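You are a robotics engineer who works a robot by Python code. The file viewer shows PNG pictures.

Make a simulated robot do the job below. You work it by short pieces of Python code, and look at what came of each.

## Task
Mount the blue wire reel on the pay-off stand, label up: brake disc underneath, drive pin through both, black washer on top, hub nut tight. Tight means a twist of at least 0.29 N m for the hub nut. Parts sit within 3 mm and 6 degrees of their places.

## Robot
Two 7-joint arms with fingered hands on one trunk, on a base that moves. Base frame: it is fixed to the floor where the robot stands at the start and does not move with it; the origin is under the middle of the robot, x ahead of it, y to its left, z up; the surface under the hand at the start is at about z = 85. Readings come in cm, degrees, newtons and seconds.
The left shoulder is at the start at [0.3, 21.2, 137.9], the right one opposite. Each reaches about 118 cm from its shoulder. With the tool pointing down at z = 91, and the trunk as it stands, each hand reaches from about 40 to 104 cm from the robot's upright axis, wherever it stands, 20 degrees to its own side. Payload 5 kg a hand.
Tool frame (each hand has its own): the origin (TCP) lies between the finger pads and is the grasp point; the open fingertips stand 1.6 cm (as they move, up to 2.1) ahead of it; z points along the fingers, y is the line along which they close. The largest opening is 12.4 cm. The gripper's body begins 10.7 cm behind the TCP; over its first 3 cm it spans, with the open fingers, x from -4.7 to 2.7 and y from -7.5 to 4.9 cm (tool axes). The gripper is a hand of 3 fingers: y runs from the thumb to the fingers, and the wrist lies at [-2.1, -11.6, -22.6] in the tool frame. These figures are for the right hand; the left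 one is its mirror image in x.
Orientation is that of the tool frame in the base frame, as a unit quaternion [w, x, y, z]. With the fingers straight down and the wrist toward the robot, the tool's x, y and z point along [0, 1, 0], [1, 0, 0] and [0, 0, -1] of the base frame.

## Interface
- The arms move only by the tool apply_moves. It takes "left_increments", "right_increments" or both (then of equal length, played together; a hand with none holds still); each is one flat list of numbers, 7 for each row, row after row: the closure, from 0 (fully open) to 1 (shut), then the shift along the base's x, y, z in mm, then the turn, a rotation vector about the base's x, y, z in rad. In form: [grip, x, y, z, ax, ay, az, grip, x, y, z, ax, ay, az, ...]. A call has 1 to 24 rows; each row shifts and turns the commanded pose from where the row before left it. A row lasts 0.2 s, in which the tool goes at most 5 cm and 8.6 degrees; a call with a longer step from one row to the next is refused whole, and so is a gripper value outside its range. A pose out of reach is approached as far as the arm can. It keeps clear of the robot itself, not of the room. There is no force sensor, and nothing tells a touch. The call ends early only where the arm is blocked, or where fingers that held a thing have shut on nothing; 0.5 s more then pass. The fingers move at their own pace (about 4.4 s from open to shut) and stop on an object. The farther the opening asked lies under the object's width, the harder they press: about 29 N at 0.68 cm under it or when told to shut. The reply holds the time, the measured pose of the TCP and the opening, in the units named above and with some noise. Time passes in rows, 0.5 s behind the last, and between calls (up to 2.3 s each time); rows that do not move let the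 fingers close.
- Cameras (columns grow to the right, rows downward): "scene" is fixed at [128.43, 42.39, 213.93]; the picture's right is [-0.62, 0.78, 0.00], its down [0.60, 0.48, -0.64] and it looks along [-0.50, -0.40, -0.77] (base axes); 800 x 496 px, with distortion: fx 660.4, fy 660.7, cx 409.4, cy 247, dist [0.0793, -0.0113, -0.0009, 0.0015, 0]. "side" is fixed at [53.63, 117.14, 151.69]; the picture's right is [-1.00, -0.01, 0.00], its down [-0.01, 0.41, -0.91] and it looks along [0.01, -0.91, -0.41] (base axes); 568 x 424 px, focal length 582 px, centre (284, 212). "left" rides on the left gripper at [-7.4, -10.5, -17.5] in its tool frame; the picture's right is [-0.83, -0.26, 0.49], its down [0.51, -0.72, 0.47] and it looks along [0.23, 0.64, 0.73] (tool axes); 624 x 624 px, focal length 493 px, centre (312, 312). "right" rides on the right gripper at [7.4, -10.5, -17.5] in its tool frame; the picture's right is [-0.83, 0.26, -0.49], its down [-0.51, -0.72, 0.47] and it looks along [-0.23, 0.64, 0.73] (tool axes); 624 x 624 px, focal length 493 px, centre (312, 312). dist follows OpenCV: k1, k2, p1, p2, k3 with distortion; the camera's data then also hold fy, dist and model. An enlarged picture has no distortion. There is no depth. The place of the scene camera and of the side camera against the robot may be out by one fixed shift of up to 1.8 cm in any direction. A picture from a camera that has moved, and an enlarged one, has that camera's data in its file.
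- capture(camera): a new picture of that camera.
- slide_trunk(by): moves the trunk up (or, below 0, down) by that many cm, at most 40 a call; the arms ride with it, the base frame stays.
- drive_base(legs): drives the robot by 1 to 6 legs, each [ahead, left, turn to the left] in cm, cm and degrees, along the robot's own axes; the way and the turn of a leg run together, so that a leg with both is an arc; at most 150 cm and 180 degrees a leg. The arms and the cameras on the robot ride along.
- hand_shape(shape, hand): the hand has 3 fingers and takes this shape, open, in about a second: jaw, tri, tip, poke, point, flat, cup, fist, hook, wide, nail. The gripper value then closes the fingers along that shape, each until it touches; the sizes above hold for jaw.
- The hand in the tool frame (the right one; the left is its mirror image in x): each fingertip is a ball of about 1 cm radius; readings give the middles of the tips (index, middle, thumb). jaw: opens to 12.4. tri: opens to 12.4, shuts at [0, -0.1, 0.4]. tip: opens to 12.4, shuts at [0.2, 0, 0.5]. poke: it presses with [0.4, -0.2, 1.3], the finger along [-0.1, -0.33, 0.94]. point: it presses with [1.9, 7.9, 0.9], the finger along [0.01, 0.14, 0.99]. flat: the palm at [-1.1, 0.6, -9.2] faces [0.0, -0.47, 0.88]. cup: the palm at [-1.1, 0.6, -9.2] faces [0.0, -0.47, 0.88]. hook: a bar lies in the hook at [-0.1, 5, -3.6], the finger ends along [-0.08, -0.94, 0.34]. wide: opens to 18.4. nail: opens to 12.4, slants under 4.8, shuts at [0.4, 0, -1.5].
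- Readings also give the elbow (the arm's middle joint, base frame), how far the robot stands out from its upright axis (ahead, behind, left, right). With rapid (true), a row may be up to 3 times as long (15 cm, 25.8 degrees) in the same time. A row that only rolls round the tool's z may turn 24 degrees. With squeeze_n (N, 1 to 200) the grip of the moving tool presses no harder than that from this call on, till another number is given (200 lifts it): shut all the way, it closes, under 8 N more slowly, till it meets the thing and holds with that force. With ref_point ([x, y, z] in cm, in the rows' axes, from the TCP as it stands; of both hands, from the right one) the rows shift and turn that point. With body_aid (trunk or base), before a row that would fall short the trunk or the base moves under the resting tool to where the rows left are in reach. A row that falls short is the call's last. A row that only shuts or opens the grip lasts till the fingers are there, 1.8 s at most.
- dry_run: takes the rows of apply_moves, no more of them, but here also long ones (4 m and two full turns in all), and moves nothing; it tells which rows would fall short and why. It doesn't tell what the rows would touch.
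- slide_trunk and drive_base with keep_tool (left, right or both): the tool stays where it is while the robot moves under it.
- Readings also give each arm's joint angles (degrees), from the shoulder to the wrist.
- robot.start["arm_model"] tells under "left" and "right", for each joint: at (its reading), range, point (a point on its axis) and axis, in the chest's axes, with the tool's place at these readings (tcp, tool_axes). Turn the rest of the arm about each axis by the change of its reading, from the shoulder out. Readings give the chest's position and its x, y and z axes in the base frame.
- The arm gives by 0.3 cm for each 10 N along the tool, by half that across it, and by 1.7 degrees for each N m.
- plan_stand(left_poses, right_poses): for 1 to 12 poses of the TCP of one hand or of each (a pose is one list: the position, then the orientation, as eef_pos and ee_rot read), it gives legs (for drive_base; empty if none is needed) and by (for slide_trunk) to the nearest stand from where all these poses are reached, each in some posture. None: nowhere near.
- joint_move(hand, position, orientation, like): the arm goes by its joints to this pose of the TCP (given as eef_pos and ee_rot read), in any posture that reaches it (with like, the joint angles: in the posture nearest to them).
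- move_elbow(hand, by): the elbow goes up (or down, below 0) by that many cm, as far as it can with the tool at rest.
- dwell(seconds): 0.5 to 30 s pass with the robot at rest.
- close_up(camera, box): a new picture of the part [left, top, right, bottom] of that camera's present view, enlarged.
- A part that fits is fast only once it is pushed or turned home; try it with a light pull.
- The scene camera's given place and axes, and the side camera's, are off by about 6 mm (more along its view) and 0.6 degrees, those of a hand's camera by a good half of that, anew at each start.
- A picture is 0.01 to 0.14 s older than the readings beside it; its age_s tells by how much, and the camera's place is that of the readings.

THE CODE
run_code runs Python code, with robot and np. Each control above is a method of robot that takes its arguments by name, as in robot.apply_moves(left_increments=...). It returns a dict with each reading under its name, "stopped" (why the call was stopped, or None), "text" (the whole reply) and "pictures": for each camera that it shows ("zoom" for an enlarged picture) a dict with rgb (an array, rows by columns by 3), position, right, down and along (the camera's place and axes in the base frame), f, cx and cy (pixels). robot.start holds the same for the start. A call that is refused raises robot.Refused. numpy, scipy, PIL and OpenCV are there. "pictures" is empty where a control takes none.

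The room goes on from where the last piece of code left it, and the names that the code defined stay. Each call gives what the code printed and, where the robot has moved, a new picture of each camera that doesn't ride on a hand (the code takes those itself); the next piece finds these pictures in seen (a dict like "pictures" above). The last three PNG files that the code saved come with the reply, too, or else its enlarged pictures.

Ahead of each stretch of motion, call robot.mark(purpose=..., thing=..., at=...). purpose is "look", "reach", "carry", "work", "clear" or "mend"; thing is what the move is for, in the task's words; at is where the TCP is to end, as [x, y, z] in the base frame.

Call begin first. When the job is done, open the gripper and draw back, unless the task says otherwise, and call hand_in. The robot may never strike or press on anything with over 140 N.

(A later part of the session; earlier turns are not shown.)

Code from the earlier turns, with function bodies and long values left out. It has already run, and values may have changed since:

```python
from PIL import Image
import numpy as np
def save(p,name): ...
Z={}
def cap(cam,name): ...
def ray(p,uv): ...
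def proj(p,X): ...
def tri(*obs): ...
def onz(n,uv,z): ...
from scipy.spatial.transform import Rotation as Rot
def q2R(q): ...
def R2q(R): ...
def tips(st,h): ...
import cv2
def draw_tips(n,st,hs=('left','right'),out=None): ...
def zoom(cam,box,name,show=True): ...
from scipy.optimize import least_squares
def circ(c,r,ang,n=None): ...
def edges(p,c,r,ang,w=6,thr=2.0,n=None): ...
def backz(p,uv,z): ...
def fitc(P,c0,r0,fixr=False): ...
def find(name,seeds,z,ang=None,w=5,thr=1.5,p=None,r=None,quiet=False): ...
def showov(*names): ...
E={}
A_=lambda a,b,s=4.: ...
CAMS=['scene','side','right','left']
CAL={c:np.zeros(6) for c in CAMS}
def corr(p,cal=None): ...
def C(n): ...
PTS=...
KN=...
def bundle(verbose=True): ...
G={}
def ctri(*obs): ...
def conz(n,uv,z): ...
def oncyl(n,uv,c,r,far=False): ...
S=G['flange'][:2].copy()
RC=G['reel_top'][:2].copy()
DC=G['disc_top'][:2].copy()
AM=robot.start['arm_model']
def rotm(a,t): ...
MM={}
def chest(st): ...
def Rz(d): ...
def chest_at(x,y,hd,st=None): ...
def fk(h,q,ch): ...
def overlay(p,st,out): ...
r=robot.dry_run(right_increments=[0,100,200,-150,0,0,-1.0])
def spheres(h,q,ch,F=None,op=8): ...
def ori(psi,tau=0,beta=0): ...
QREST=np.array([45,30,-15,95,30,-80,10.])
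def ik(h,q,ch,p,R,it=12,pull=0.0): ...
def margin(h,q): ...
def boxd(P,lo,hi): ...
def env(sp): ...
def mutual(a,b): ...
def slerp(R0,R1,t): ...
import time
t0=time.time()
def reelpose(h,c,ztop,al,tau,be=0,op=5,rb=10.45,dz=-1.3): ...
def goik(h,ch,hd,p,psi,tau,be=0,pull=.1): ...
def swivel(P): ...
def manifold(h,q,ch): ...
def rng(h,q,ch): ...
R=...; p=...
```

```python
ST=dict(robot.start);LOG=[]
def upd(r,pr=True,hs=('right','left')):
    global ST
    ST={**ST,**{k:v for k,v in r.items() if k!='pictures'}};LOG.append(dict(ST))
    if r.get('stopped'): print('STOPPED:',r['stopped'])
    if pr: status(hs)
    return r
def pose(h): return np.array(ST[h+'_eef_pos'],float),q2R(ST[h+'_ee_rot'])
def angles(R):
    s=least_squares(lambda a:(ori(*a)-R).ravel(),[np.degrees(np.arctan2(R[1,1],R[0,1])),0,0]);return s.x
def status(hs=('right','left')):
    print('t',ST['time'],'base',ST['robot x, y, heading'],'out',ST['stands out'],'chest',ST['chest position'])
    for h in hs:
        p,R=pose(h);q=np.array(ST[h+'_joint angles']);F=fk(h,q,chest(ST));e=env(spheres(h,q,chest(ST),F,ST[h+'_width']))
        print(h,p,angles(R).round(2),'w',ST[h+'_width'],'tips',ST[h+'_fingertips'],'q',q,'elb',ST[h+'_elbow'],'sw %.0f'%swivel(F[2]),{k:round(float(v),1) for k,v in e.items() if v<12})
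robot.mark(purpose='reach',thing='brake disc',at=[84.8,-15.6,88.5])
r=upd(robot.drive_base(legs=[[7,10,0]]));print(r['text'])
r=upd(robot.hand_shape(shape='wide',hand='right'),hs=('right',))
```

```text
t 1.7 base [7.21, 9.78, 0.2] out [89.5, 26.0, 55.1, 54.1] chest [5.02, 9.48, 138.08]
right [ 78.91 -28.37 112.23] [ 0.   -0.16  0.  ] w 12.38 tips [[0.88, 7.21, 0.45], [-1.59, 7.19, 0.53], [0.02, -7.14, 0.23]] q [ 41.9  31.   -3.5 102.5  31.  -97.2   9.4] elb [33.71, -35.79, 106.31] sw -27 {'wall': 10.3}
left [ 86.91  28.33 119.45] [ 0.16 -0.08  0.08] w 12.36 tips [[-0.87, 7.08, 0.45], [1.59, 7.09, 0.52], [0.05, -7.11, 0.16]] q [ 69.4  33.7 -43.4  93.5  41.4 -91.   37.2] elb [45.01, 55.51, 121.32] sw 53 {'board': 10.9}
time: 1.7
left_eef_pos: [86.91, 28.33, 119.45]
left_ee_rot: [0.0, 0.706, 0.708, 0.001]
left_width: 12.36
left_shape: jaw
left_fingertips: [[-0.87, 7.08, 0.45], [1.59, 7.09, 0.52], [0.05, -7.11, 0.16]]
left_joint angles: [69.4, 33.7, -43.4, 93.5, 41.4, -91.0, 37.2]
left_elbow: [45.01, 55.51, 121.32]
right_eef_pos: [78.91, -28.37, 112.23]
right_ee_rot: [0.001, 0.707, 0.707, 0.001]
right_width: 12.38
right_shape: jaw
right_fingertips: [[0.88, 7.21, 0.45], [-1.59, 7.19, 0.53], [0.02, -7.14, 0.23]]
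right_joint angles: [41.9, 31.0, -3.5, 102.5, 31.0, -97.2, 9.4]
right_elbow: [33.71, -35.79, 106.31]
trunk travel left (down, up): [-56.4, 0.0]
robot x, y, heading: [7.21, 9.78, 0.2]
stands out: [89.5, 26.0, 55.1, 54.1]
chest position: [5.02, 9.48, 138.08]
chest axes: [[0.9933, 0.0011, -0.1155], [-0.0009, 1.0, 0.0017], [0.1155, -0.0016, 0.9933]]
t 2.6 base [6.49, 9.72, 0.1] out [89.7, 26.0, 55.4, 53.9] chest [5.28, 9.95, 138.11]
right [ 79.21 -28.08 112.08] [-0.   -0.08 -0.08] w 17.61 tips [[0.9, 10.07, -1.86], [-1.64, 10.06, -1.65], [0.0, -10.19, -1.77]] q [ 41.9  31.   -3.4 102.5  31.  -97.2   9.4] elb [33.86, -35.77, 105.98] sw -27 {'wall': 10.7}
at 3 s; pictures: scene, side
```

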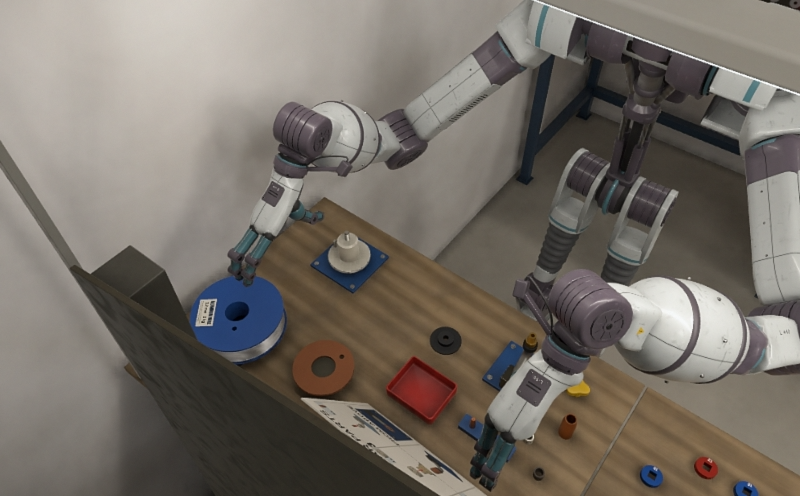

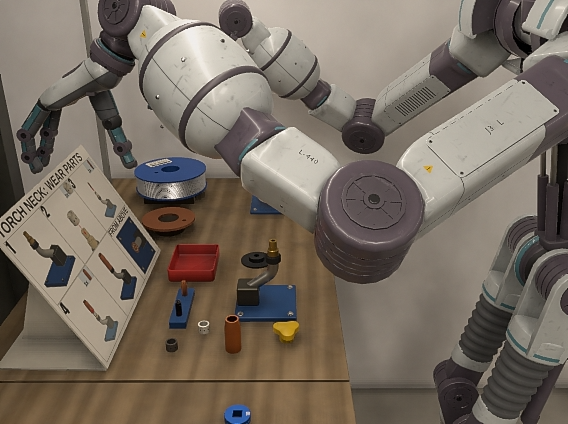

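```python
from scipy.interpolate import PchipInterpolator, CubicSpline
def cap(cam,name,show=True):
    r=robot.capture(camera=cam);p=dict(r['pictures'][cam]);p['cam']=cam;Z[name]=p
    if 'time' in r: upd(r,False)
    if show: save(p,name+'.png')
    return r
r=cap('right','r1');print(r['text'][:600])
zoom('right',[0,230,394,624],'r1z',False)
CMD={};GRIP={'left':0.,'right':0.}
def sync(h): CMD[h]=pose(h)
def path(wps,vmax=3.5,wmax=6.5,n=None,ease=True):
    W=np.array(wps,float);d=np.diff(W,axis=0)
    seg=np.maximum(np.maximum(np.linalg.norm(d[:,:3],axis=1)/vmax,np.linalg.norm(d[:,3:6],axis=1)/wmax),1e-3)
    s=np.r_[0,np.cumsum(seg)];f=PchipInterpolator(s,W)
    n=n or max(1,int(np.ceil(s[-1]*1.2)))
    t=np.linspace(0,1,n+1)[1:]
    if ease: t=t-0.4*np.sin(2*np.pi*t)/(2*np.pi)-0.25*np.sin(4*np.pi*t)/(4*np.pi)
    return f(np.clip(t,0,1)*s[-1])
def toposes(W): return [(w[:3].copy(),ori(*w[3:6])) for w in W]
def mkrows(h,poses,grip):
    g=np.broadcast_to(GRIP[h] if grip is None else grip,len(poses));p0,R0=CMD[h];rows=[]
    for (p,R),gg in zip(poses,g):
        rows.append([float(gg),*((p-p0)*10).tolist(),*Rot.from_matrix(R@R0.T).as_rotvec().tolist()]);p0,R0=p,R
    return rows
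def sim(plans,pull=0.0,ch=None,q0=None,pr=True):
    ch=ch or chest(ST);q=dict(q0) if q0 else {h:np.array(ST[h+'_joint angles']) for h in('left','right')};worst={}
    for i in range(len(next(iter(plans.values())))):
        for h in plans:
            q[h],e=ik(h,q[h],ch,*plans[h][i],pull=pull)
            for k,v in {**env(spheres(h,q[h],ch)),'lim':margin(h,q[h]),'-err':-e*100}.items(): worst[h[0]+k]=min(worst.get(h[0]+k,99),v)
        worst['mut']=min(worst.get('mut',99),mutual(spheres('left',q['left'],ch,op=5),spheres('right',q['right'],ch,op=5)))
    if pr: print('sim',{k:round(float(v),1) for k,v in worst.items() if v<15},{h:(q[h].round().tolist(),round(swivel(fk(h,q[h],ch)[2]))) for h in plans})
    return q
def play(plans,grip=None,dry=False,pr=True,**kw):
    if not isinstance(grip,dict): grip={h:grip for h in plans}
    rows={h:mkrows(h,plans[h],grip.get(h)) for h in plans};n=len(next(iter(rows.values())))
    if dry:
        idx=np.unique(np.linspace(0,n-1,min(n,24)).round().astype(int))
        r=robot.dry_run(**{h+'_increments':sum(mkrows(h,[plans[h][i] for i in idx],None),[]) for h in plans});print(r['text']);return r
    k=int(np.ceil(n/24));cut=np.linspace(0,n,k+1).round().astype(int)
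    for a,b in zip(cut[:-1],cut[1:]):
        r=robot.apply_moves(**{h+'_increments':sum(rows[h][a:b],[]) for h in plans},**kw)
        upd(r,False)
        extra=[l for l in r['text'].split('\n') if l.split(':')[0] not in robot.start]
        if extra: print(extra)
        for h in plans: CMD[h]=plans[h][b-1];GRIP[h]=rows[h][b-1][0]
        if r.get('stopped'): break
    if pr:
        status(tuple(plans))
        for h in plans: print(' err',h,*err(h))
    return r
def err(h):
    p,R=pose(h);return (p-CMD[h][0]).round(2),np.degrees(Rot.from_matrix(R@CMD[h][1].T).as_rotvec()).round(2)
def cur(h,near=None):
    a=angles(CMD[h][1])
    if near is not None: a[0]=near+(a[0]-near+180)%360-180
    return np.r_[CMD[h][0],a]
status()
sync('right');sync('left');CMD['right']=(CMD['right'][0],ori(0))
PSI=-62
gp=np.r_[DC,0]-ori(PSI)@[-.18,0,0]
pl={'right':toposes(path([cur('right'),[gp[0]-.5,gp[1]-1,101,PSI+6,0,0],[gp[0],gp[1],95,PSI,0,0]]))}
sim(pl);r=play(pl,dry=True)
if 'every row' in r['text']: play(pl,grip=0.18)
```

```text
taken
t 2.6 base [6.49, 9.72, 0.1] out [89.7, 26.0, 55.4, 53.9] chest [5.28, 9.95, 138.11]
right [ 79.21 -28.08 112.08] [-0.   -0.08 -0.08] w 17.61 tips [[0.9, 10.07, -1.86], [-1.64, 10.06, -1.65], [0.0, -10.19, -1.77]] q [ 41.9  31.   -3.4 102.5  31.  -97.2   9.4] elb [33.86, -35.77, 105.98] sw -27 {'wall': 10.7}
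left [ 87.17  28.75 119.29] [0.16 0.   0.  ] w 12.36 tips [[-0.87, 7.08, 0.45], [1.59, 7.09, 0.52], [0.05, -7.11, 0.16]] q [ 69.4  33.7 -43.4  93.5  41.4 -91.   37.2] elb [44.95, 55.38, 121.31] sw 53 {'board': 10.6, 'back': 11.8}
sim {'rwall': 11.4, 'rtable': 11.2, 'rboard': 9.3, 'rlim': 7.5, 'r-err': -0.1} {'right': ([43.0, 10.0, -18.0, 84.0, -17.0, -105.0, 67.0], -19)}
every row is in reach
right fingertips at the last pose, as now bent (base frame): [[90.4, -24.1, 97.0], [88.2, -25.4, 96.9], [80.0, -6.5, 97.0]]
["right joints allow a turn about the tool's z of: [120.0, -250.0]"]
t 6.5 base [6.49, 9.72, 0.1] out [89.6, 26.0, 55.3, 36.3] chest [5.24, 9.9, 138.11]
right [ 84.77 -15.87  95.18] [-61.65  -0.08  -0.14] w 15.1 tips [[0.9, 8.55, -0.53], [-1.6, 8.46, -0.27], [-0.01, -8.52, -0.61]] q [  42.8   10.1  -18.1   84.3  -17.3 -104.8   66.7] elb [37.82, -18.6, 101.7] sw -19 {'table': 11.2, 'board': 9.1}
 err right [-0.19 -0.36  0.18] [-0.14  0.08  0.35]
at 6 s; pictures: scene, side, r1.png
```

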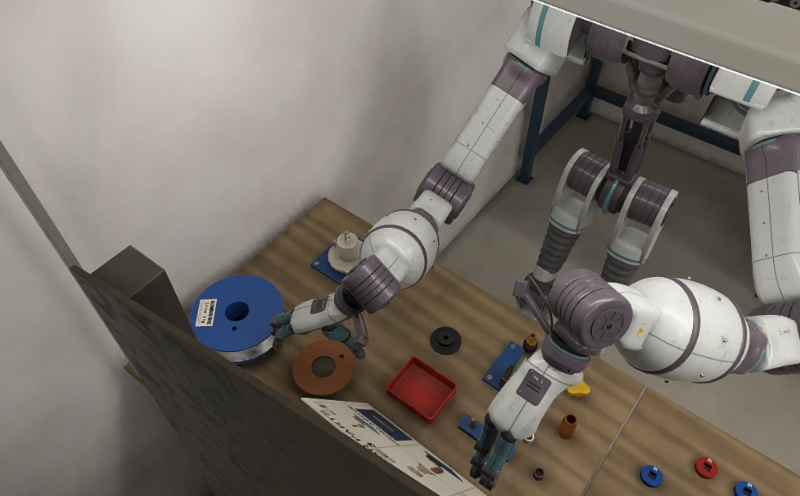

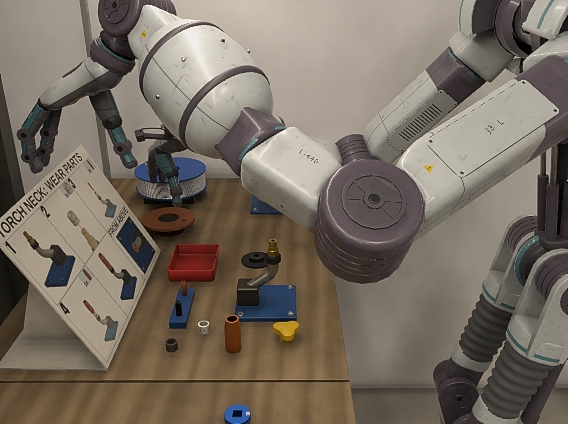

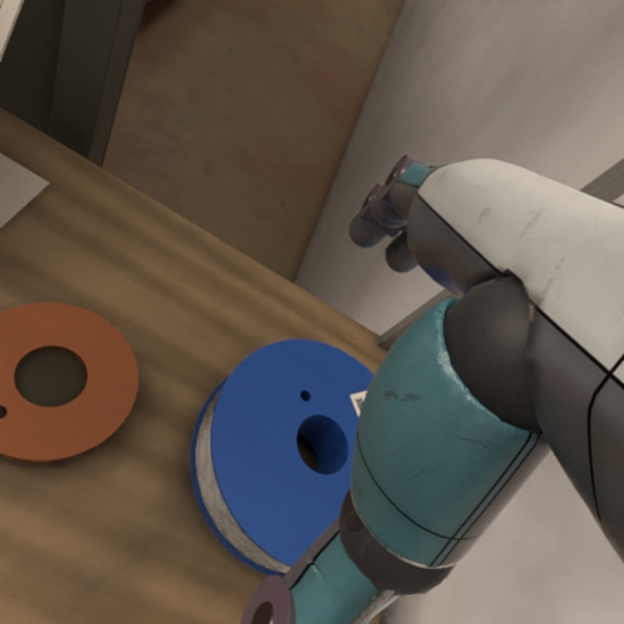

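```python
for i in range(4):
    r=cap('right','r2');print(Z['r2']['position'],np.array(Z['r2']['along']).tolist(),[k for k in r if k!='pictures'])
zoom('side',[110,150,230,240],'d_a');zoom('scene',[255,295,395,400],'s_a')
def dtips(n,hs=('right',),circles=(),out=None):
    p=C(n);im=p['rgb'].copy()
    for h in hs:
        for t in tips(ST,h):
            uv=proj(p,t)-.5;r=p['f']/((t-p['position'])@p['along'])
            if r>0 and np.abs(uv).max()<3000: cv2.circle(im,(int(uv[0]*16),int(uv[1]*16)),int(r*16),(255,255,0),1,cv2.LINE_AA,4)
    for c in circles:
        for uv in proj(p,circ(c[:3],c[3],np.arange(0,360,6. if c[3]>1 else 20.)))-.5:
            if np.abs(uv).max()<3000: cv2.circle(im,(int(uv[0]*16),int(uv[1]*16)),12,(0,255,0),-1,cv2.LINE_AA,4)
    Image.fromarray(im).save((out or n)+'.png')
cs=[G[k] for k in('disc_top','disc_bore','disc_hole','reel_top','reel_bore','reel_hole')]
for n in('r2','d_a','s_a'): dtips(n,circles=cs)
```

```text
[ 86.35  -3.11 112.63] [0.1, -0.6748, -0.7312] ['stopped', 'text', 'taken']
[ 86.35  -3.11 112.63] [0.1, -0.6748, -0.7312] ['stopped', 'text', 'taken']
[ 86.35  -3.11 112.63] [0.1, -0.6748, -0.7312] ['stopped', 'text', 'taken']
[ 86.35  -3.11 112.63] [0.1, -0.6748, -0.7312] ['stopped', 'text', 'taken']
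at 6 s; pictures: r2.png, d_a.png, s_a.png
```

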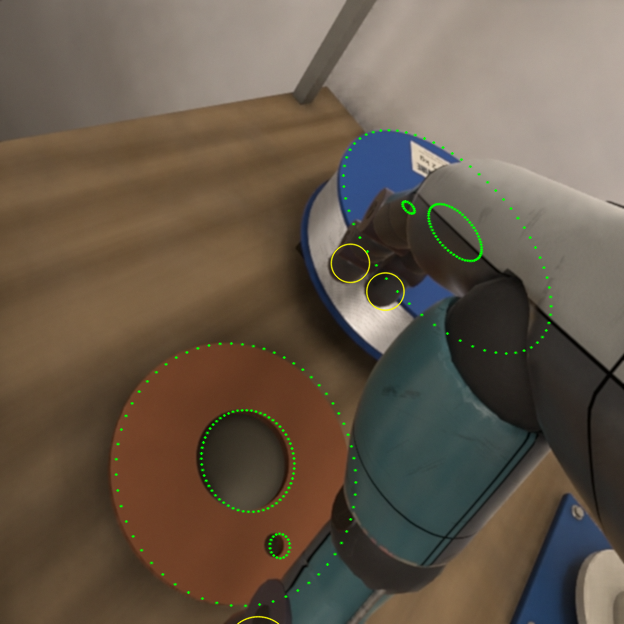

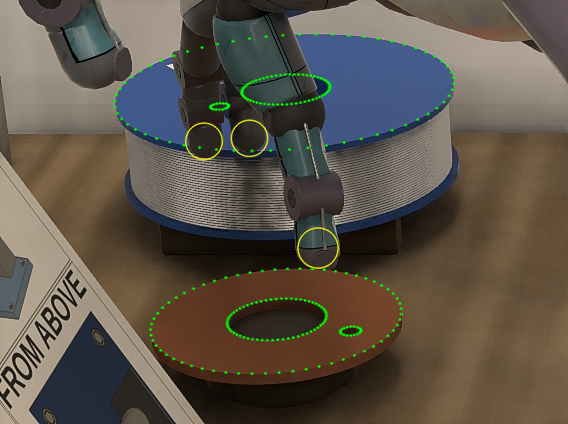

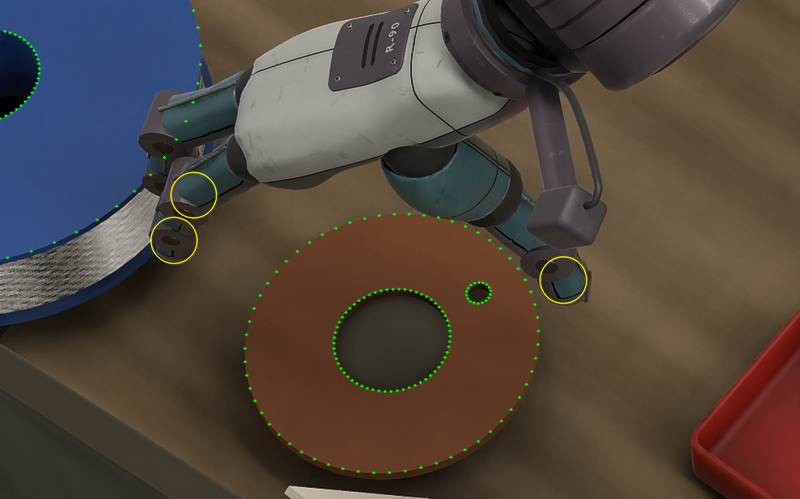

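```python
def refind(name,g,ang=None,w=7,thr=1.0,fix=True,quiet=False):
    p=C(name);seeds=proj(p,circ(g[:3],g[3],np.array([0,90,180,270.])))
    return find(name,seeds,g[2],ang,w,thr,p=p,r=g[3] if fix else None,quiet=quiet)
zoom('right',[90,320,390,620],'r2z',False);zoom('right',[484,484,624,624],'r2s',False);zoom('right',[290,110,470,290],'r2r',False)
for k in('disc_top','disc_bore','reel_top','reel_bore'): E[k].append(refind('r1z',G[k]))
E['reel_hole'].append(refind('r1z',G['reel_hole'],A_(0,360,15),w=5))
for k in('disc_top','disc_bore'): E[k].append(refind('r2z',G[k],w=14))
E['disc_hole'].append(refind('r2z',G['disc_hole'],A_(0,360,15),w=14))
E['reel_top'].append(refind('r2r',G['reel_top'],A_(-60,40,2),w=14))
E['flange'].append(refind('r2s',G['flange'],A_(0,360,3),w=14))
showov('r1z','r2z','r2s')
def bundle(verbose=True):
    cn=[k for k in E if k!='stud'];pn=list(PTS)
    names={e['name'] for k in cn for e in E[k]}|{n for k in pn for n,_ in PTS[k]}
    key=lambda n:tuple(np.round(Z[n]['position'],2))
    vs=sorted({key(n) for n in names if Z[n]['cam'] in('right','left')})
    x0=np.r_[np.concatenate([CAL[c] for c in CAMS]),np.zeros(3)]
    for k in cn: x0=np.r_[x0,G.get(k,np.r_[E[k][0]['c'],E[k][0]['r']])]
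    for k in pn: x0=np.r_[x0,ctri(*PTS[k])[0]]
    nv=len(x0);x0=np.r_[x0,np.zeros(6*len(vs))]
    Bs={c:np.stack([Z[n]['right'],Z[n]['down'],Z[n]['along']],1) for c,n in(('scene','s_reel'),('side','d_reel'))}
    def f(x,det=False):
        cal={c:x[6*i:6*i+6] for i,c in enumerate(CAMS)};sh=x[24:27];R=[];D={};cache={};V=x[nv:].reshape(-1,6)
        def cc(n):
            if n not in cache:
                c=Z[n]['cam'];cache[n]=corr(Z[n],{c:cal[c]+(V[vs.index(key(n))] if key(n) in vs else 0)})
            return cache[n]
        for c in('scene','side'): R+=[(cal[c][:3]-Bs[c].T@sh)/np.array([.35,.35,.6]),cal[c][3:]/.4]
        for c in('right','left'): R+=[cal[c][:3]/np.array([.2,.2,.3]),cal[c][3:]/.22]
        R.append(sh/1.0);R.append((V/np.array([.06,.06,.06,.08,.08,.08])).ravel());i=27
        for k in cn:
            v=x[i:i+4];i+=4
            for e in E[k]:
                p=cc(e['name']);P=backz(p,e['uv'],v[2]);r=np.linalg.norm(P[:,:2]-v[:2],axis=1)-v[3]
                D[k,e['name']]=np.sqrt((r**2).mean())
                R.append(r/({'scene':.02,'side':.05}.get(p['cam'],.025))/np.sqrt(len(r)/4))
        for k in pn:
            v=x[i:i+3];i+=3
            for n,uv in PTS[k]:
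                p=cc(n);r=(proj(p,v)-uv)*((v-p['position'])@p['along'])/p['f'];D[k,n]=np.linalg.norm(r);R.append(r/.04)
        for n,uv,X,s in KN:
            p=cc(n);r=(proj(p,X)-uv)*((X-p['position'])@p['along'])/p['f'];D[str(uv),n]=r;R.append(r/s)
        return D if det else np.concatenate(R)
    s=least_squares(f,x0,loss='soft_l1',f_scale=2.,max_nfev=30)
    x=s.x;cov=np.linalg.inv(s.jac.T@s.jac);sd=np.sqrt(np.diag(cov))
    for i,c in enumerate(CAMS): CAL[c]=x[6*i:6*i+6];print(c,CAL[c])
    print('shift',x[24:27],'cost',s.cost,'\n',x[nv:].reshape(-1,6));i=27
    for k in cn: G[k]=x[i:i+4];print(k,G[k],sd[i:i+4]);i+=4
    for k in pn: G[k]=x[i:i+3];i+=3
    if verbose: print({k:np.round(v,2).tolist() for k,v in f(x,True).items() if np.linalg.norm(v)>0.05})
KN=[(a,b,c,.4) for a,b,c,d in KN]
bundle()
```

```text
r1z c [ 84.82 -15.74] z 88.46556700428967 r 6.576 n 60 rms 0.010
r1z c [ 84.81 -15.73] z 88.4669606969371 r 2.600 n 87 rms 0.005
r1z c [ 88.02 -37.52] z 93.35554328506565 r 9.976 n 37 rms 0.032
r1z c [ 88.14 -37.61] z 93.35889323017801 r 2.596 n 90 rms 0.006
r1z c [ 91.5  -34.71] z 93.35654956609527 r 0.534 n 24 rms 0.005
r2z c [ 84.94 -15.38] z 88.46556700428967 r 6.576 n 40 rms 0.011
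r2z c [ 85.   -15.38] z 88.4669606969371 r 2.600 n 90 rms 0.005
r2z c [ 80.85 -13.93] z 88.46852765741868 r 0.543 n 24 rms 0.003
r2r c [ 88.18 -37.1 ] z 93.35554328506565 r 9.976 n 48 rms 0.009
r2s c [ 58.3  -31.77] z 87.96669798794258 r 5.190 n 15 rms 0.015
scene [-0.077  0.751 -0.684  0.027  0.061  0.198]
side [-0.144  0.759  0.834 -0.245 -0.139  0.065]
right [ 0.298  0.026  0.438 -0.176 -0.226  0.147]
left [-0.12  -0.016  0.02   0.014 -0.111  0.052]
shift [ 0.301  0.138 -0.626] cost 45.696290569309426 
 [[-0.012  0.031  0.011 -0.06   0.044  0.004]
 [-0.008 -0.027  0.02  -0.009 -0.134 -0.008]
 [-0.01  -0.001  0.001  0.002 -0.014  0.007]
 [ 0.045 -0.002 -0.017  0.045  0.034  0.023]]
reel_top [ 88.194 -37.605  93.206  10.015] [0.085 0.09  0.183 0.03 ]
reel_bore [ 88.22  -37.617  93.218   2.596] [0.086 0.089 0.183 0.01 ]
reel_hole [ 91.586 -34.704  93.212   0.527] [0.085 0.087 0.182 0.007]
disc_top [ 84.881 -15.663  88.314   6.602] [0.083 0.093 0.184 0.02 ]
disc_bore [ 84.886 -15.659  88.31    2.601] [0.083 0.093 0.184 0.01 ]
disc_hole [ 80.692 -14.197  88.32    0.542] [0.087 0.097 0.185 0.008]
w_hole [61.821  0.099 86.303  0.649] [0.123 0.133 0.189 0.009]
w_boss [61.821  0.099 86.299  1.797] [0.123 0.133 0.189 0.011]
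w_top [61.814  0.097 85.298  3.594] [0.123 0.133 0.19  0.014]
flange [ 58.105 -32.095  87.828   5.209] [0.119 0.115 0.191 0.019]
sp_sh [ 58.11  -32.087  93.324   2.515] [0.119 0.114 0.185 0.012]
{('reel_top', 'r1z'): 0.05, ('lab1', 'd_reel2'): 0.06, ('lab1', 'r_reel2'): 0.06, ('lab2', 'd_reel2'): 0.07, ('lab2', 'r_reel2'): 0.07, ('lab3', 's_reel2'): 0.05, ('lab3', 'd_reel2'): 0.12, ('(600, 143)', 's_rh2'): [0.08, -0.11], ('(278, 432)', 's_rh2'): [0.16, -0.05], ('(489, 375)', 'd_lh2'): [0.02, -0.1], ('(117, 391)', 'd_lh2'): [0.13, 0.07]}
at 6 s; pictures: ov_r1z.png, ov_r2z.png, ov_r2s.png
```

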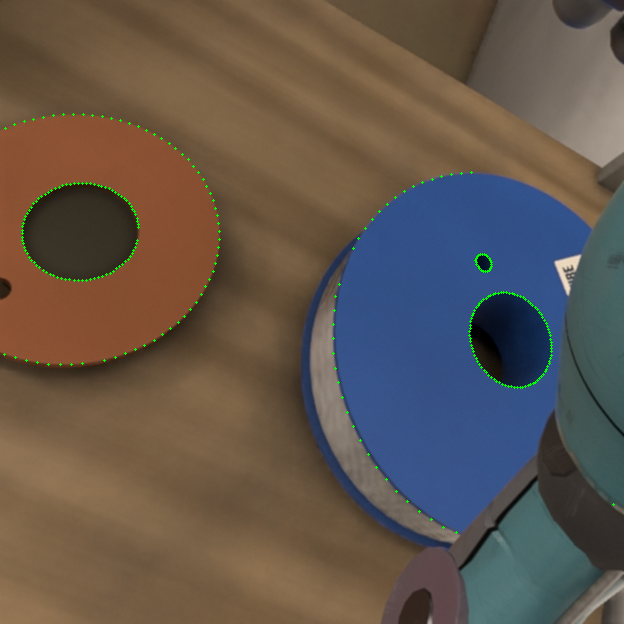

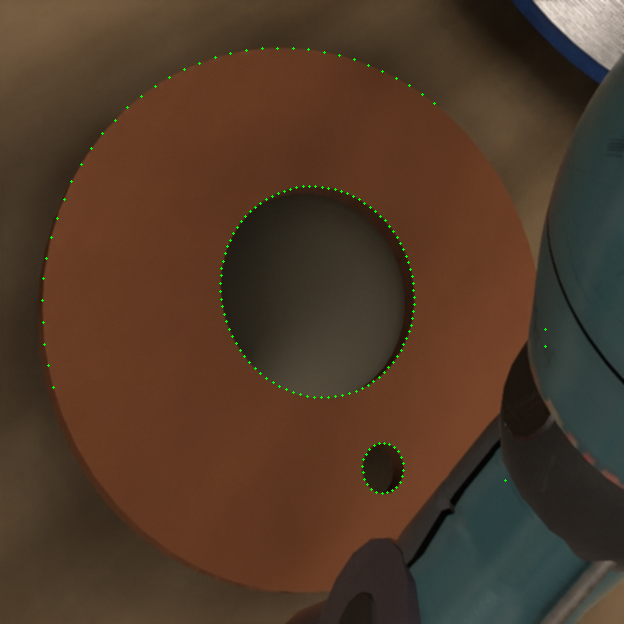

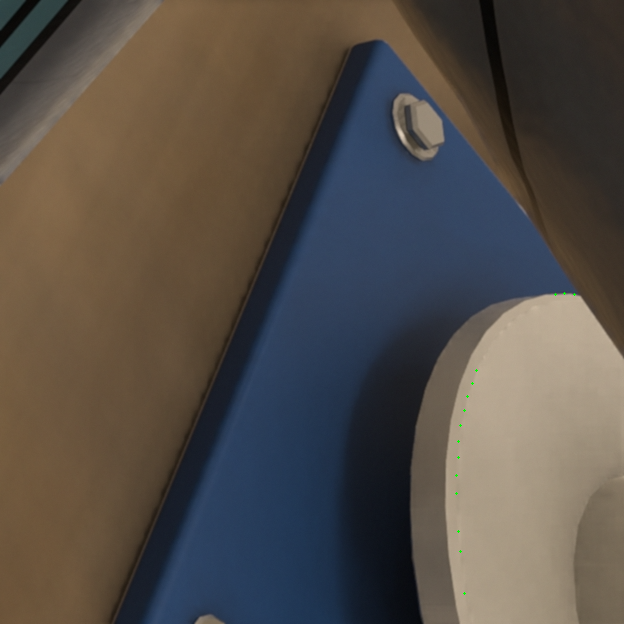

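```python
E['flange']=[e for e in E['flange'] if e['name']!='r2s'];E['reel_top']=[e for e in E['reel_top'] if e['name'] not in('r1z','d_reel2')]
PTS['boltc'].append(('r2s',(426.5,124)))
bundle(False)
DC=G['disc_bore'][:2].copy()
for s in [robot.start]+LOG: print(np.array(s['right_eef_pos'])-fk('right',s['right_joint angles'],chest(s))[0],np.array(s['left_eef_pos'])-fk('left',s['left_joint angles'],chest(s))[0])
def resync(h,g=0.7):
    p,R=pose(h);CMD[h]=(CMD[h][0]+g*(p-CMD[h][0]),slerp(CMD[h][1],R,g))
resync('right')
gp=np.r_[DC,88.4]-ori(PSI)@[-.18,0,0]
play({'right':toposes(path([cur('right'),[*gp,PSI,0,0]],n=5))})
cap('right','r3');dtips('r3',circles=[G[k] for k in('disc_top','disc_bore','disc_hole')]);zoom('side',[125,180,215,245],'d_a');dtips('d_a')
```

```text
scene [ 0.091  0.527 -0.703 -0.078 -0.014  0.21 ]
side [ 0.015  0.763  0.822 -0.265 -0.22   0.162]
right [ 0.157 -0.062  0.416 -0.231 -0.045  0.086]
left [-0.131 -0.024  0.034  0.022 -0.124  0.051]
shift [ 0.105  0.161 -0.561] cost 28.85306480255587 
 [[ 0.024  0.024  0.026 -0.052  0.016  0.027]
 [-0.06  -0.018 -0.001  0.011 -0.057  0.032]
 [-0.011 -0.002  0.001  0.003 -0.016  0.007]
 [ 0.047 -0.012 -0.011  0.012  0.032 -0.049]]
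reel_top [ 88.277 -37.618  93.212  10.009] [0.088 0.09  0.185 0.031]
reel_bore [ 88.28  -37.616  93.215   2.599] [0.087 0.089 0.185 0.01 ]
reel_hole [ 91.646 -34.701  93.216   0.527] [0.086 0.087 0.184 0.007]
disc_top [ 84.942 -15.654  88.311   6.602] [0.084 0.093 0.184 0.021]
disc_bore [ 84.945 -15.651  88.307   2.604] [0.084 0.093 0.184 0.01 ]
disc_hole [ 80.748 -14.193  88.309   0.543] [0.088 0.097 0.184 0.008]
w_hole [61.868  0.099 86.257  0.649] [0.124 0.132 0.188 0.009]
w_boss [61.866  0.098 86.253  1.797] [0.124 0.132 0.189 0.011]
w_top [61.864  0.097 85.254  3.593] [0.124 0.132 0.19  0.014]
flange [ 58.164 -32.109  87.758   5.205] [0.122 0.114 0.195 0.019]
sp_sh [ 58.157 -32.109  93.258   2.515] [0.122 0.113 0.189 0.012]
[-0.049 -0.008  0.203] [-0.025  0.043 -0.062]
[0.049 0.15  0.098] [0.119 0.037 0.076]
[ 0.123  0.054 -0.052] [ 0.163 -0.011  0.097]
[ 0.057 -0.104 -0.081] [ 0.167 -0.006  0.098]
["right joints allow a turn about the tool's z of: [100.0, -190.0]"]
t 8.0 base [6.48, 9.72, 0.1] out [89.6, 26.0, 55.3, 35.9] chest [5.19, 9.81, 138.26]
right [ 85.07 -15.54  88.35] [-62.09  -0.22  -0.06] w 15.1 tips [[0.9, 8.55, -0.53], [-1.6, 8.46, -0.27], [-0.01, -8.52, -0.61]] q [ 40.4   9.3 -18.9  78.7 -18.  -98.3  70.7] elb [36.29, -17.96, 100.23] sw -19 {'table': 10.6, 'board': 5.8}
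 err right [-0.03  0.03 -0.05] [-0.22 -0.06 -0.09]
at 8 s; pictures: scene, side, r3.png, d_a.png
```

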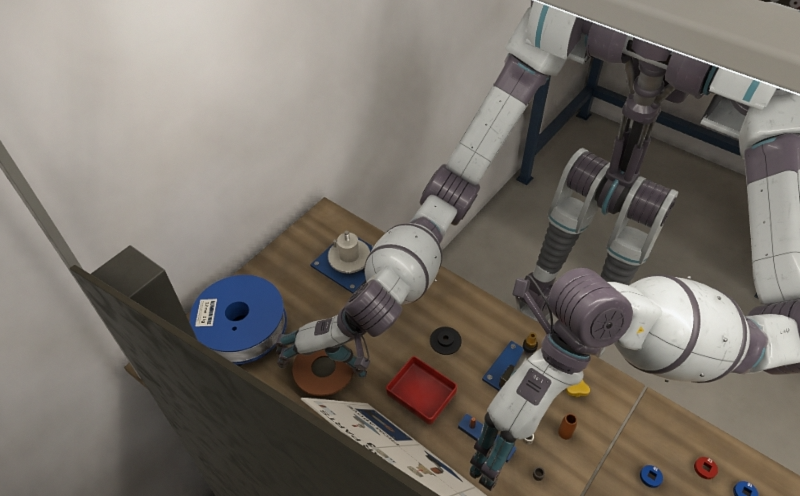

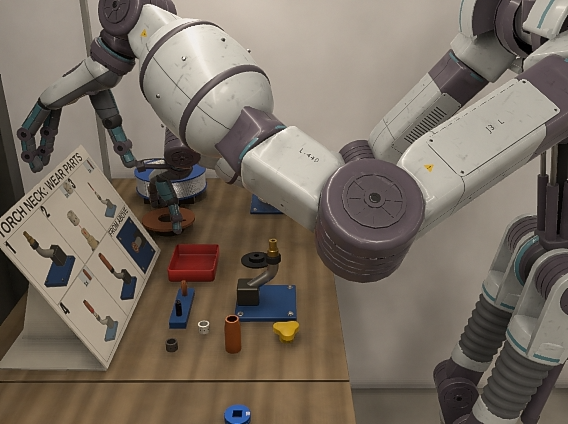

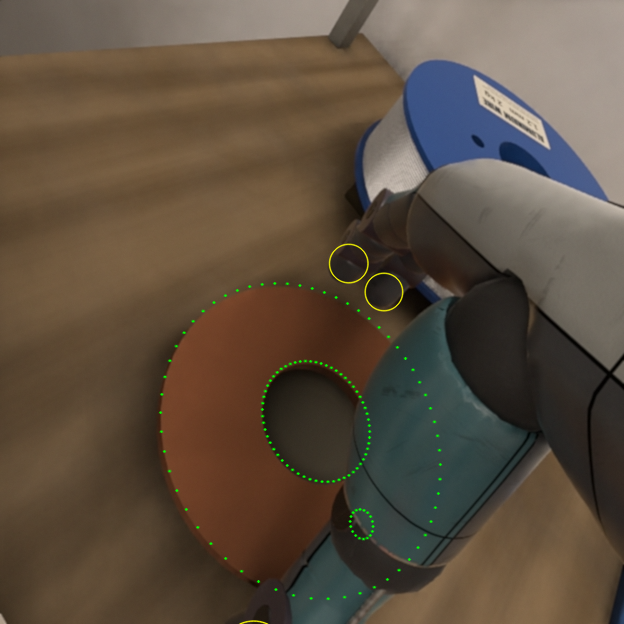

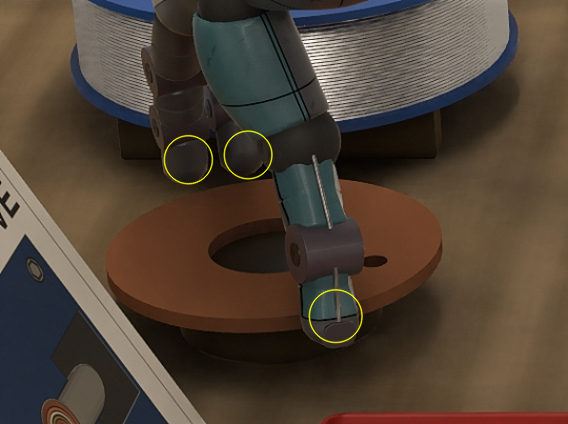

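```python
zoom('right',[340,50,600,310],'r3r',False);zoom('right',[140,260,480,600],'r3z',False)
def hold(hs,n=1): return {h:[CMD[h]]*n for h in hs}
play(hold(['right'],1),grip=1.0,squeeze_n=16)
zoom('right',[130,220,530,620],'r4');dtips('r4',circles=[G[k] for k in('disc_top','disc_bore','disc_hole')]);zoom('side',[125,180,215,245],'d_a');dtips('d_a',circles=[G[k] for k in('disc_top','disc_bore','disc_hole')])
```

```text
["right joints allow a turn about the tool's z of: [100.0, -190.0]"]
t 9.9 base [6.48, 9.72, 0.1] out [89.6, 26.0, 55.4, 35.6] chest [5.18, 9.85, 138.26]
right [ 85.1  -15.41  88.52] [-62.12   0.22   0.06] w 11.71 tips [[0.86, 7.11, 0.44], [-1.66, 7.03, 0.49], [-0.05, -7.55, 0.16]] q [ 40.5   9.3 -18.8  78.7 -17.7 -98.4  70.6] elb [36.25, -17.9, 100.54] sw -19 {'table': 10.7, 'board': 6.4}
 err right [-0.    0.16  0.12] [ 0.22  0.06 -0.12]
at 10 s; pictures: scene, side, r4.png, d_a.png
```

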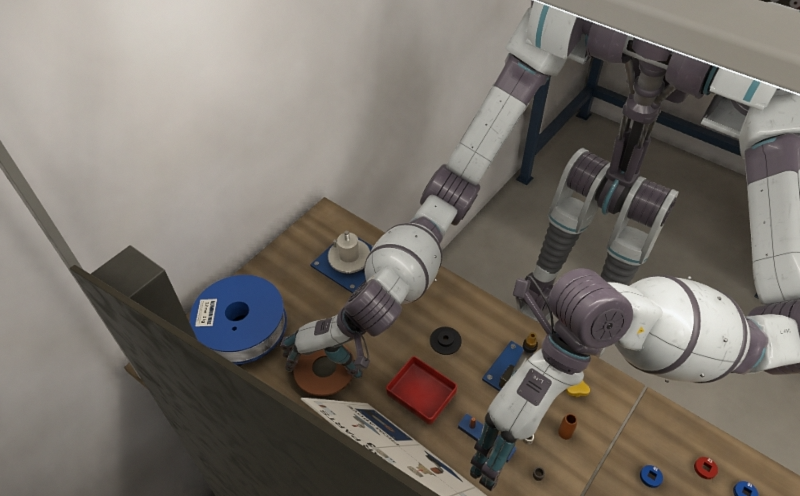

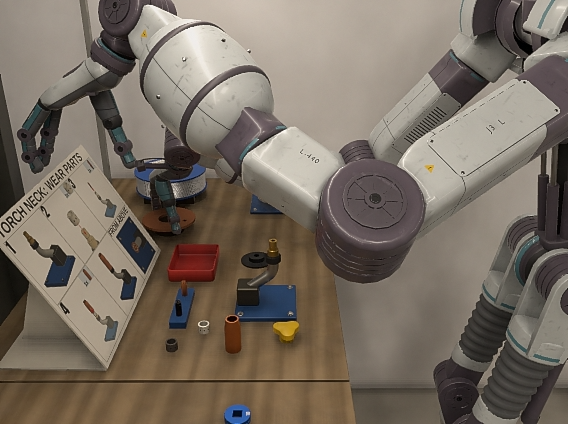

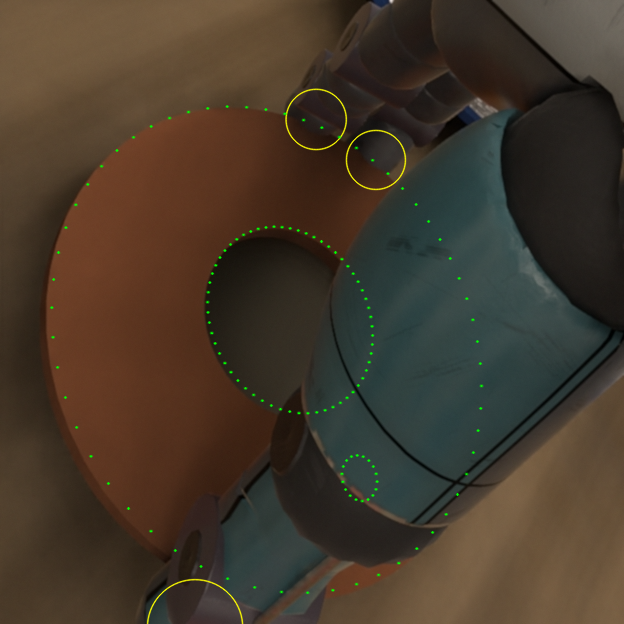

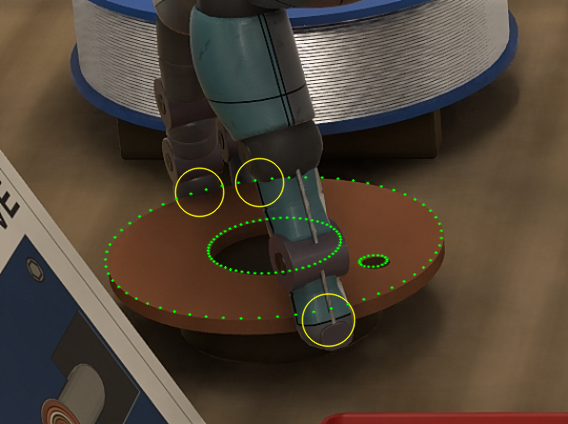

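```python
S=G['sp_sh'][:2].copy()
robot.mark(purpose='carry',thing='brake disc',at=[float(S[0]),float(S[1]),88.6])
c0=cur('right')
play({'right':toposes(path([c0,c0+[0,0,4,0,0,0]],n=4))})
zoom('right',[130,220,530,620],'r5');zoom('side',[125,170,215,235],'d5');zoom('scene',[270,315,380,400],'s5')
```

```text
["right joints allow a turn about the tool's z of: [110.0, -210.0]"]
t 11.2 base [6.49, 9.72, 0.1] out [89.7, 26.0, 55.3, 35.7] chest [5.24, 9.8, 138.26]
right [ 85.25 -15.49  92.3 ] [-62.12  -0.25   0.06] w 11.76 tips [[0.86, 7.11, 0.44], [-1.53, 7.09, 0.53], [-0.05, -7.55, 0.16]] q [  41.9    9.4  -18.3   81.4  -17.9 -101.9   68.6] elb [37.46, -17.84, 101.18] sw -19 {'table': 11.2, 'board': 7.7}
 err right [ 0.15  0.08 -0.1 ] [-0.19 -0.17 -0.12]
at 11 s; pictures: scene, side, r5.png, d5.png, s5.png
```

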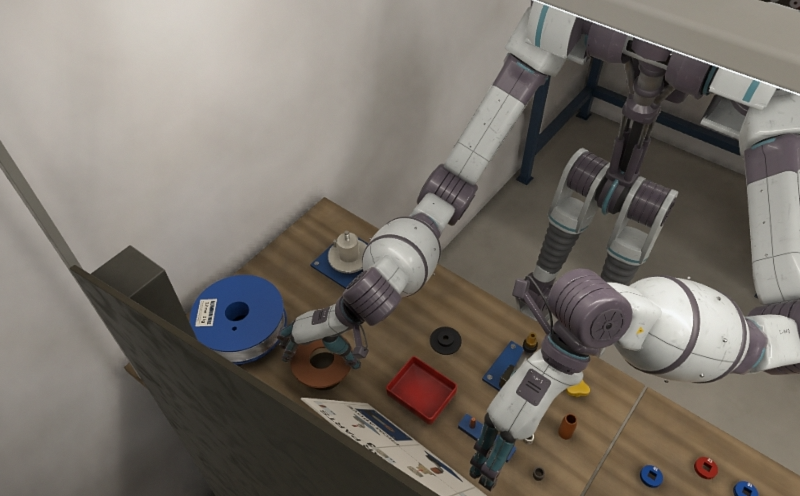

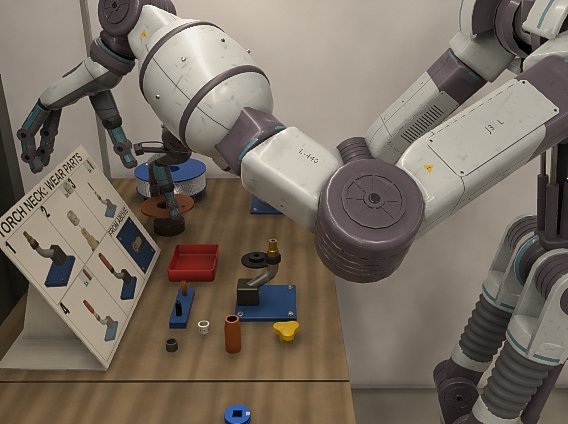

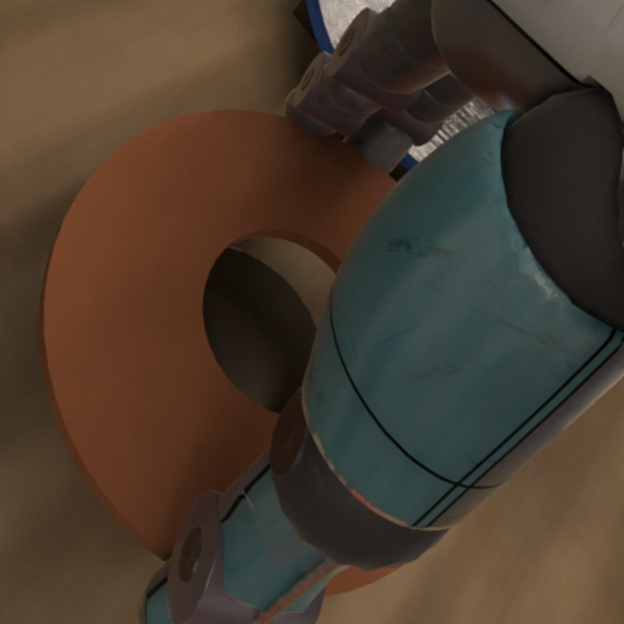

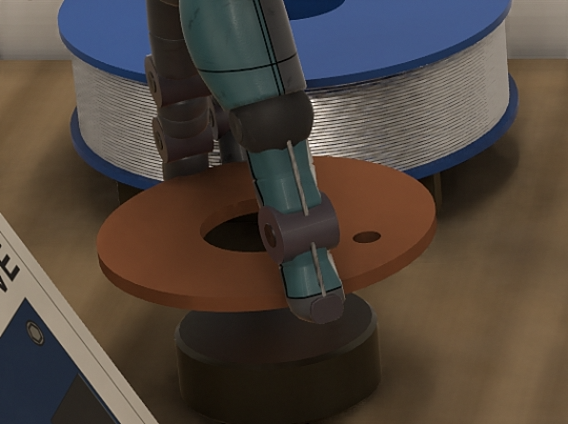

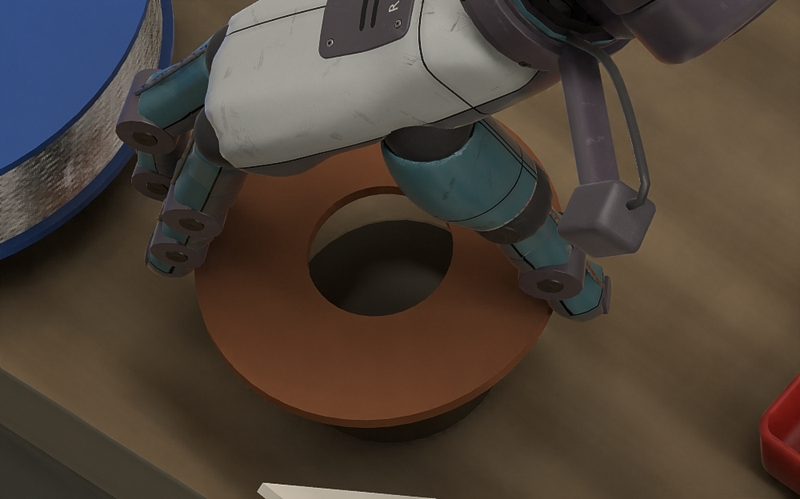

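```python
DISC=[((0,0,0),6.6),((0,0,0),2.6),((4.45,0,0),.543)]
REEL=[((0,0,0),10.0),((0,0,0),2.6),((4.45,0,0),.527)]
WASH=[((0,0,0),1.797),((0,0,0),.649),((0,0,-1.0),3.593)]
def PR(x): return Rot.from_rotvec(np.radians([x[3],x[4],0])).as_matrix()@Rz(x[5])
def fitpart(model,x0,views,ws=(8,5,3,2.5),thr=0.8,prior=(1,1,1,5,5,10),draw=True,sig={'scene':.02,'side':.04,'right':.04,'left':.04},use=None):
    x=np.array(x0,float);x0=x.copy();P={n:C(n) for n in views}
    for w in ws:
        R=PR(x);rv=Rot.from_matrix(R).as_rotvec();D=[]
        for n in views:
            for j,(c,r) in enumerate(model):
                if use and n in use and j not in use[n]: continue
                uv,a=edges(P[n],x[:3]+R@c,r,A_(0,360,4. if r>1 else 15.),w,thr,rv)
                if len(uv)>3: D.append((n,j,uv))
        def f(x,det=False):
            R=PR(x);out=[]
            for n,j,uv in D:
                p=P[n];c=x[:3]+R@model[j][0];nn=R[:,2]
                d=np.outer((uv[:,0]-p['cx'])/p['f'],p['right'])+np.outer((uv[:,1]-p['cy'])/p['f'],p['down'])+p['along']
                X=p['position']+d*(((c-p['position'])@nn)/(d@nn))[:,None];v=X-c;Y=c+v/np.linalg.norm(v,axis=1)[:,None]*model[j][1]
                t=proj(p,Y+np.cross(nn,v)*1e-3)-proj(p,Y);t/=np.linalg.norm(t,axis=1)[:,None];e=uv-proj(p,Y)
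                e=(e[:,0]*t[:,1]-e[:,1]*t[:,0])*((c-p['position'])@p['along'])/p['f']
                out.append(e if det else e/sig[p['cam']])
            return out if det else np.r_[np.concatenate(out),(x-x0)/np.array(prior)*.3]
        s=least_squares(f,x,loss='cauchy',f_scale=w/3);x=s.x
    res=f(x,True)
    print('fit',x.round(2),[(n,j,int((np.abs(e)<.04).sum()),round(float(np.median(np.abs(e))),3)) for (n,j,uv),e in zip(D,res)])
    if draw:
        for n in views: drawpart(model,x,n)
    return x
def drawpart(model,x,n,extra=()):
    p=C(n);im=p['rgb'].copy();R=PR(x);rv=Rot.from_matrix(R).as_rotvec()
    for c,r in model:
        for uv in proj(p,circ(x[:3]+R@c,r,A_(0,360,6. if r>1 else 20.),rv))-.5:
            if np.abs(uv).max()<3000: cv2.circle(im,(int(uv[0]*16),int(uv[1]*16)),10,(0,255,0),-1,cv2.LINE_AA,4)
    for c in extra:
        for uv in proj(p,circ(c[:3],c[3],A_(0,360,8. if c[3]>1 else 20.)))-.5:
            if np.abs(uv).max()<3000: cv2.circle(im,(int(uv[0]*16),int(uv[1]*16)),10,(255,0,255),-1,cv2.LINE_AA,4)
    Image.fromarray(im).save(n+'.png')
x=fitpart(DISC,[DC[0],DC[1],92.25,0,0,160.8],['s5','d5'],use={'s5':[0,1]})
x=fitpart(DISC,x,['s5','d5','r5'],use={'s5':[0,1],'r5':[0,1]})
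def inhand(h,x): p,R=CMD[h];return R.T@(x[:3]-p),R.T@PR(x)
def handfor(ih,x):
    R=PR(x)@ih[1].T;return x[:3]-R@ih[0],R
IH=inhand('right',x);print(IH[0])
ZF=G['flange'][2]+.09
pc=conz('s_stand2',(249,186),ZF);PA=np.degrees(np.arctan2(*(pc[:2]-S)[::-1]));print('pin',pc,PA,'flange top',ZF,G['stud'])
p,R=handfor(IH,np.array([S[0],S[1],98,0,0,PA]));tg=np.r_[p,angles(R)];print(tg)
c0=cur('right')
W=path([c0,[c0[0]-4,c0[1]-1.5,98,c0[3]+14,0,0],[tg[0]+3,tg[1]+2,100.5,tg[3]-10,tg[4],tg[5]],tg])
pl={'right':toposes(W)};q=sim(pl);play(pl,dry=True)
sim({'right':toposes(path([tg,tg-[0,0,9.5,0,0,0]]))},q0=q);print(W.round(1))
```

```text
fit [ 84.93 -15.65  92.    -1.26   1.42 161.16] [('s5', 0, 58, 0.008), ('s5', 1, 73, 0.009), ('d5', 0, 78, 0.009), ('d5', 1, 52, 0.009), ('d5', 2, 24, 0.0)]
fit [ 84.93 -15.65  92.    -1.27   1.42 161.15] [('s5', 0, 58, 0.008), ('s5', 1, 73, 0.008), ('d5', 0, 78, 0.009), ('d5', 1, 50, 0.007), ('d5', 2, 24, 0.001), ('r5', 0, 18, 0.019), ('r5', 1, 17, 0.028)]
[-0.192 -0.01   0.401]
pin [ 58.178 -36.61   87.848] -89.73259696623325 flange top 87.84810432018068 [ 58.173 -32.05   96.264]
[ 58.034 -31.977  98.407  47.11    0.459   1.847]
sim {'rwall': -0.7, 'rtable': 11.2, 'rboard': 9.3, 'rlim': 11.1, 'r-err': -0.1} {'right': ([6.0, 48.0, 10.0, 112.0, 74.0, -82.0, -33.0], -51)}
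every row is in reach
right fingertips at the last pose, as now bent (base frame): [[62.2, -26.1, 97.9], [64.1, -27.8, 97.8], [52.9, -37.3, 98.3]]
sim {'rwall': -0.2, 'rtable': 10.9, 'r-err': -0.0} {'right': ([3.0, 44.0, 7.0, 107.0, 70.0, -76.0, -40.0], -51)}
[[ 84.5 -15.8  93.3 -60.1   0.    0. ]
 [ 83.8 -16.   94.6 -57.5   0.    0. ]
 [ 82.8 -16.4  96.3 -54.    0.    0. ]
 [ 81.4 -16.9  97.9 -49.2   0.    0. ]
 [ 79.9 -17.6  98.3 -43.3   0.    0. ]
 [ 78.2 -18.5  98.7 -36.7   0.    0.1]
 [ 76.6 -19.4  99.1 -29.8   0.1   0.2]
 [ 75.  -20.3  99.4 -23.    0.1   0.4]
 [ 73.6 -21.2  99.6 -16.6   0.1   0.6]
 [ 72.3 -22.1  99.8 -10.4   0.2   0.8]
 [ 70.9 -23.1 100.   -4.5   0.2   1. ]
 [ 69.6 -24.  100.2   1.7   0.3   1.2]
 [ 68.2 -25.  100.3   8.1   0.3   1.3]
 [ 66.6 -26.1 100.4  14.9   0.4   1.5]
 [ 65.  -27.3 100.4  21.8   0.4   1.7]
 [ 63.3 -28.4 100.5  28.4   0.4   1.8]
 [ 61.8 -29.5 100.5  34.3   0.5   1.8]
 [ 60.5 -30.3 100.4  39.1   0.5   1.8]
 [ 59.4 -31.1  99.6  42.7   0.5   1.8]
 [ 58.6 -31.6  98.9  45.2   0.5   1.8]
 [ 58.  -32.   98.4  47.1   0.5   1.8]]
at 11 s; pictures: scene, side, s5.png, d5.png, r5.png
```

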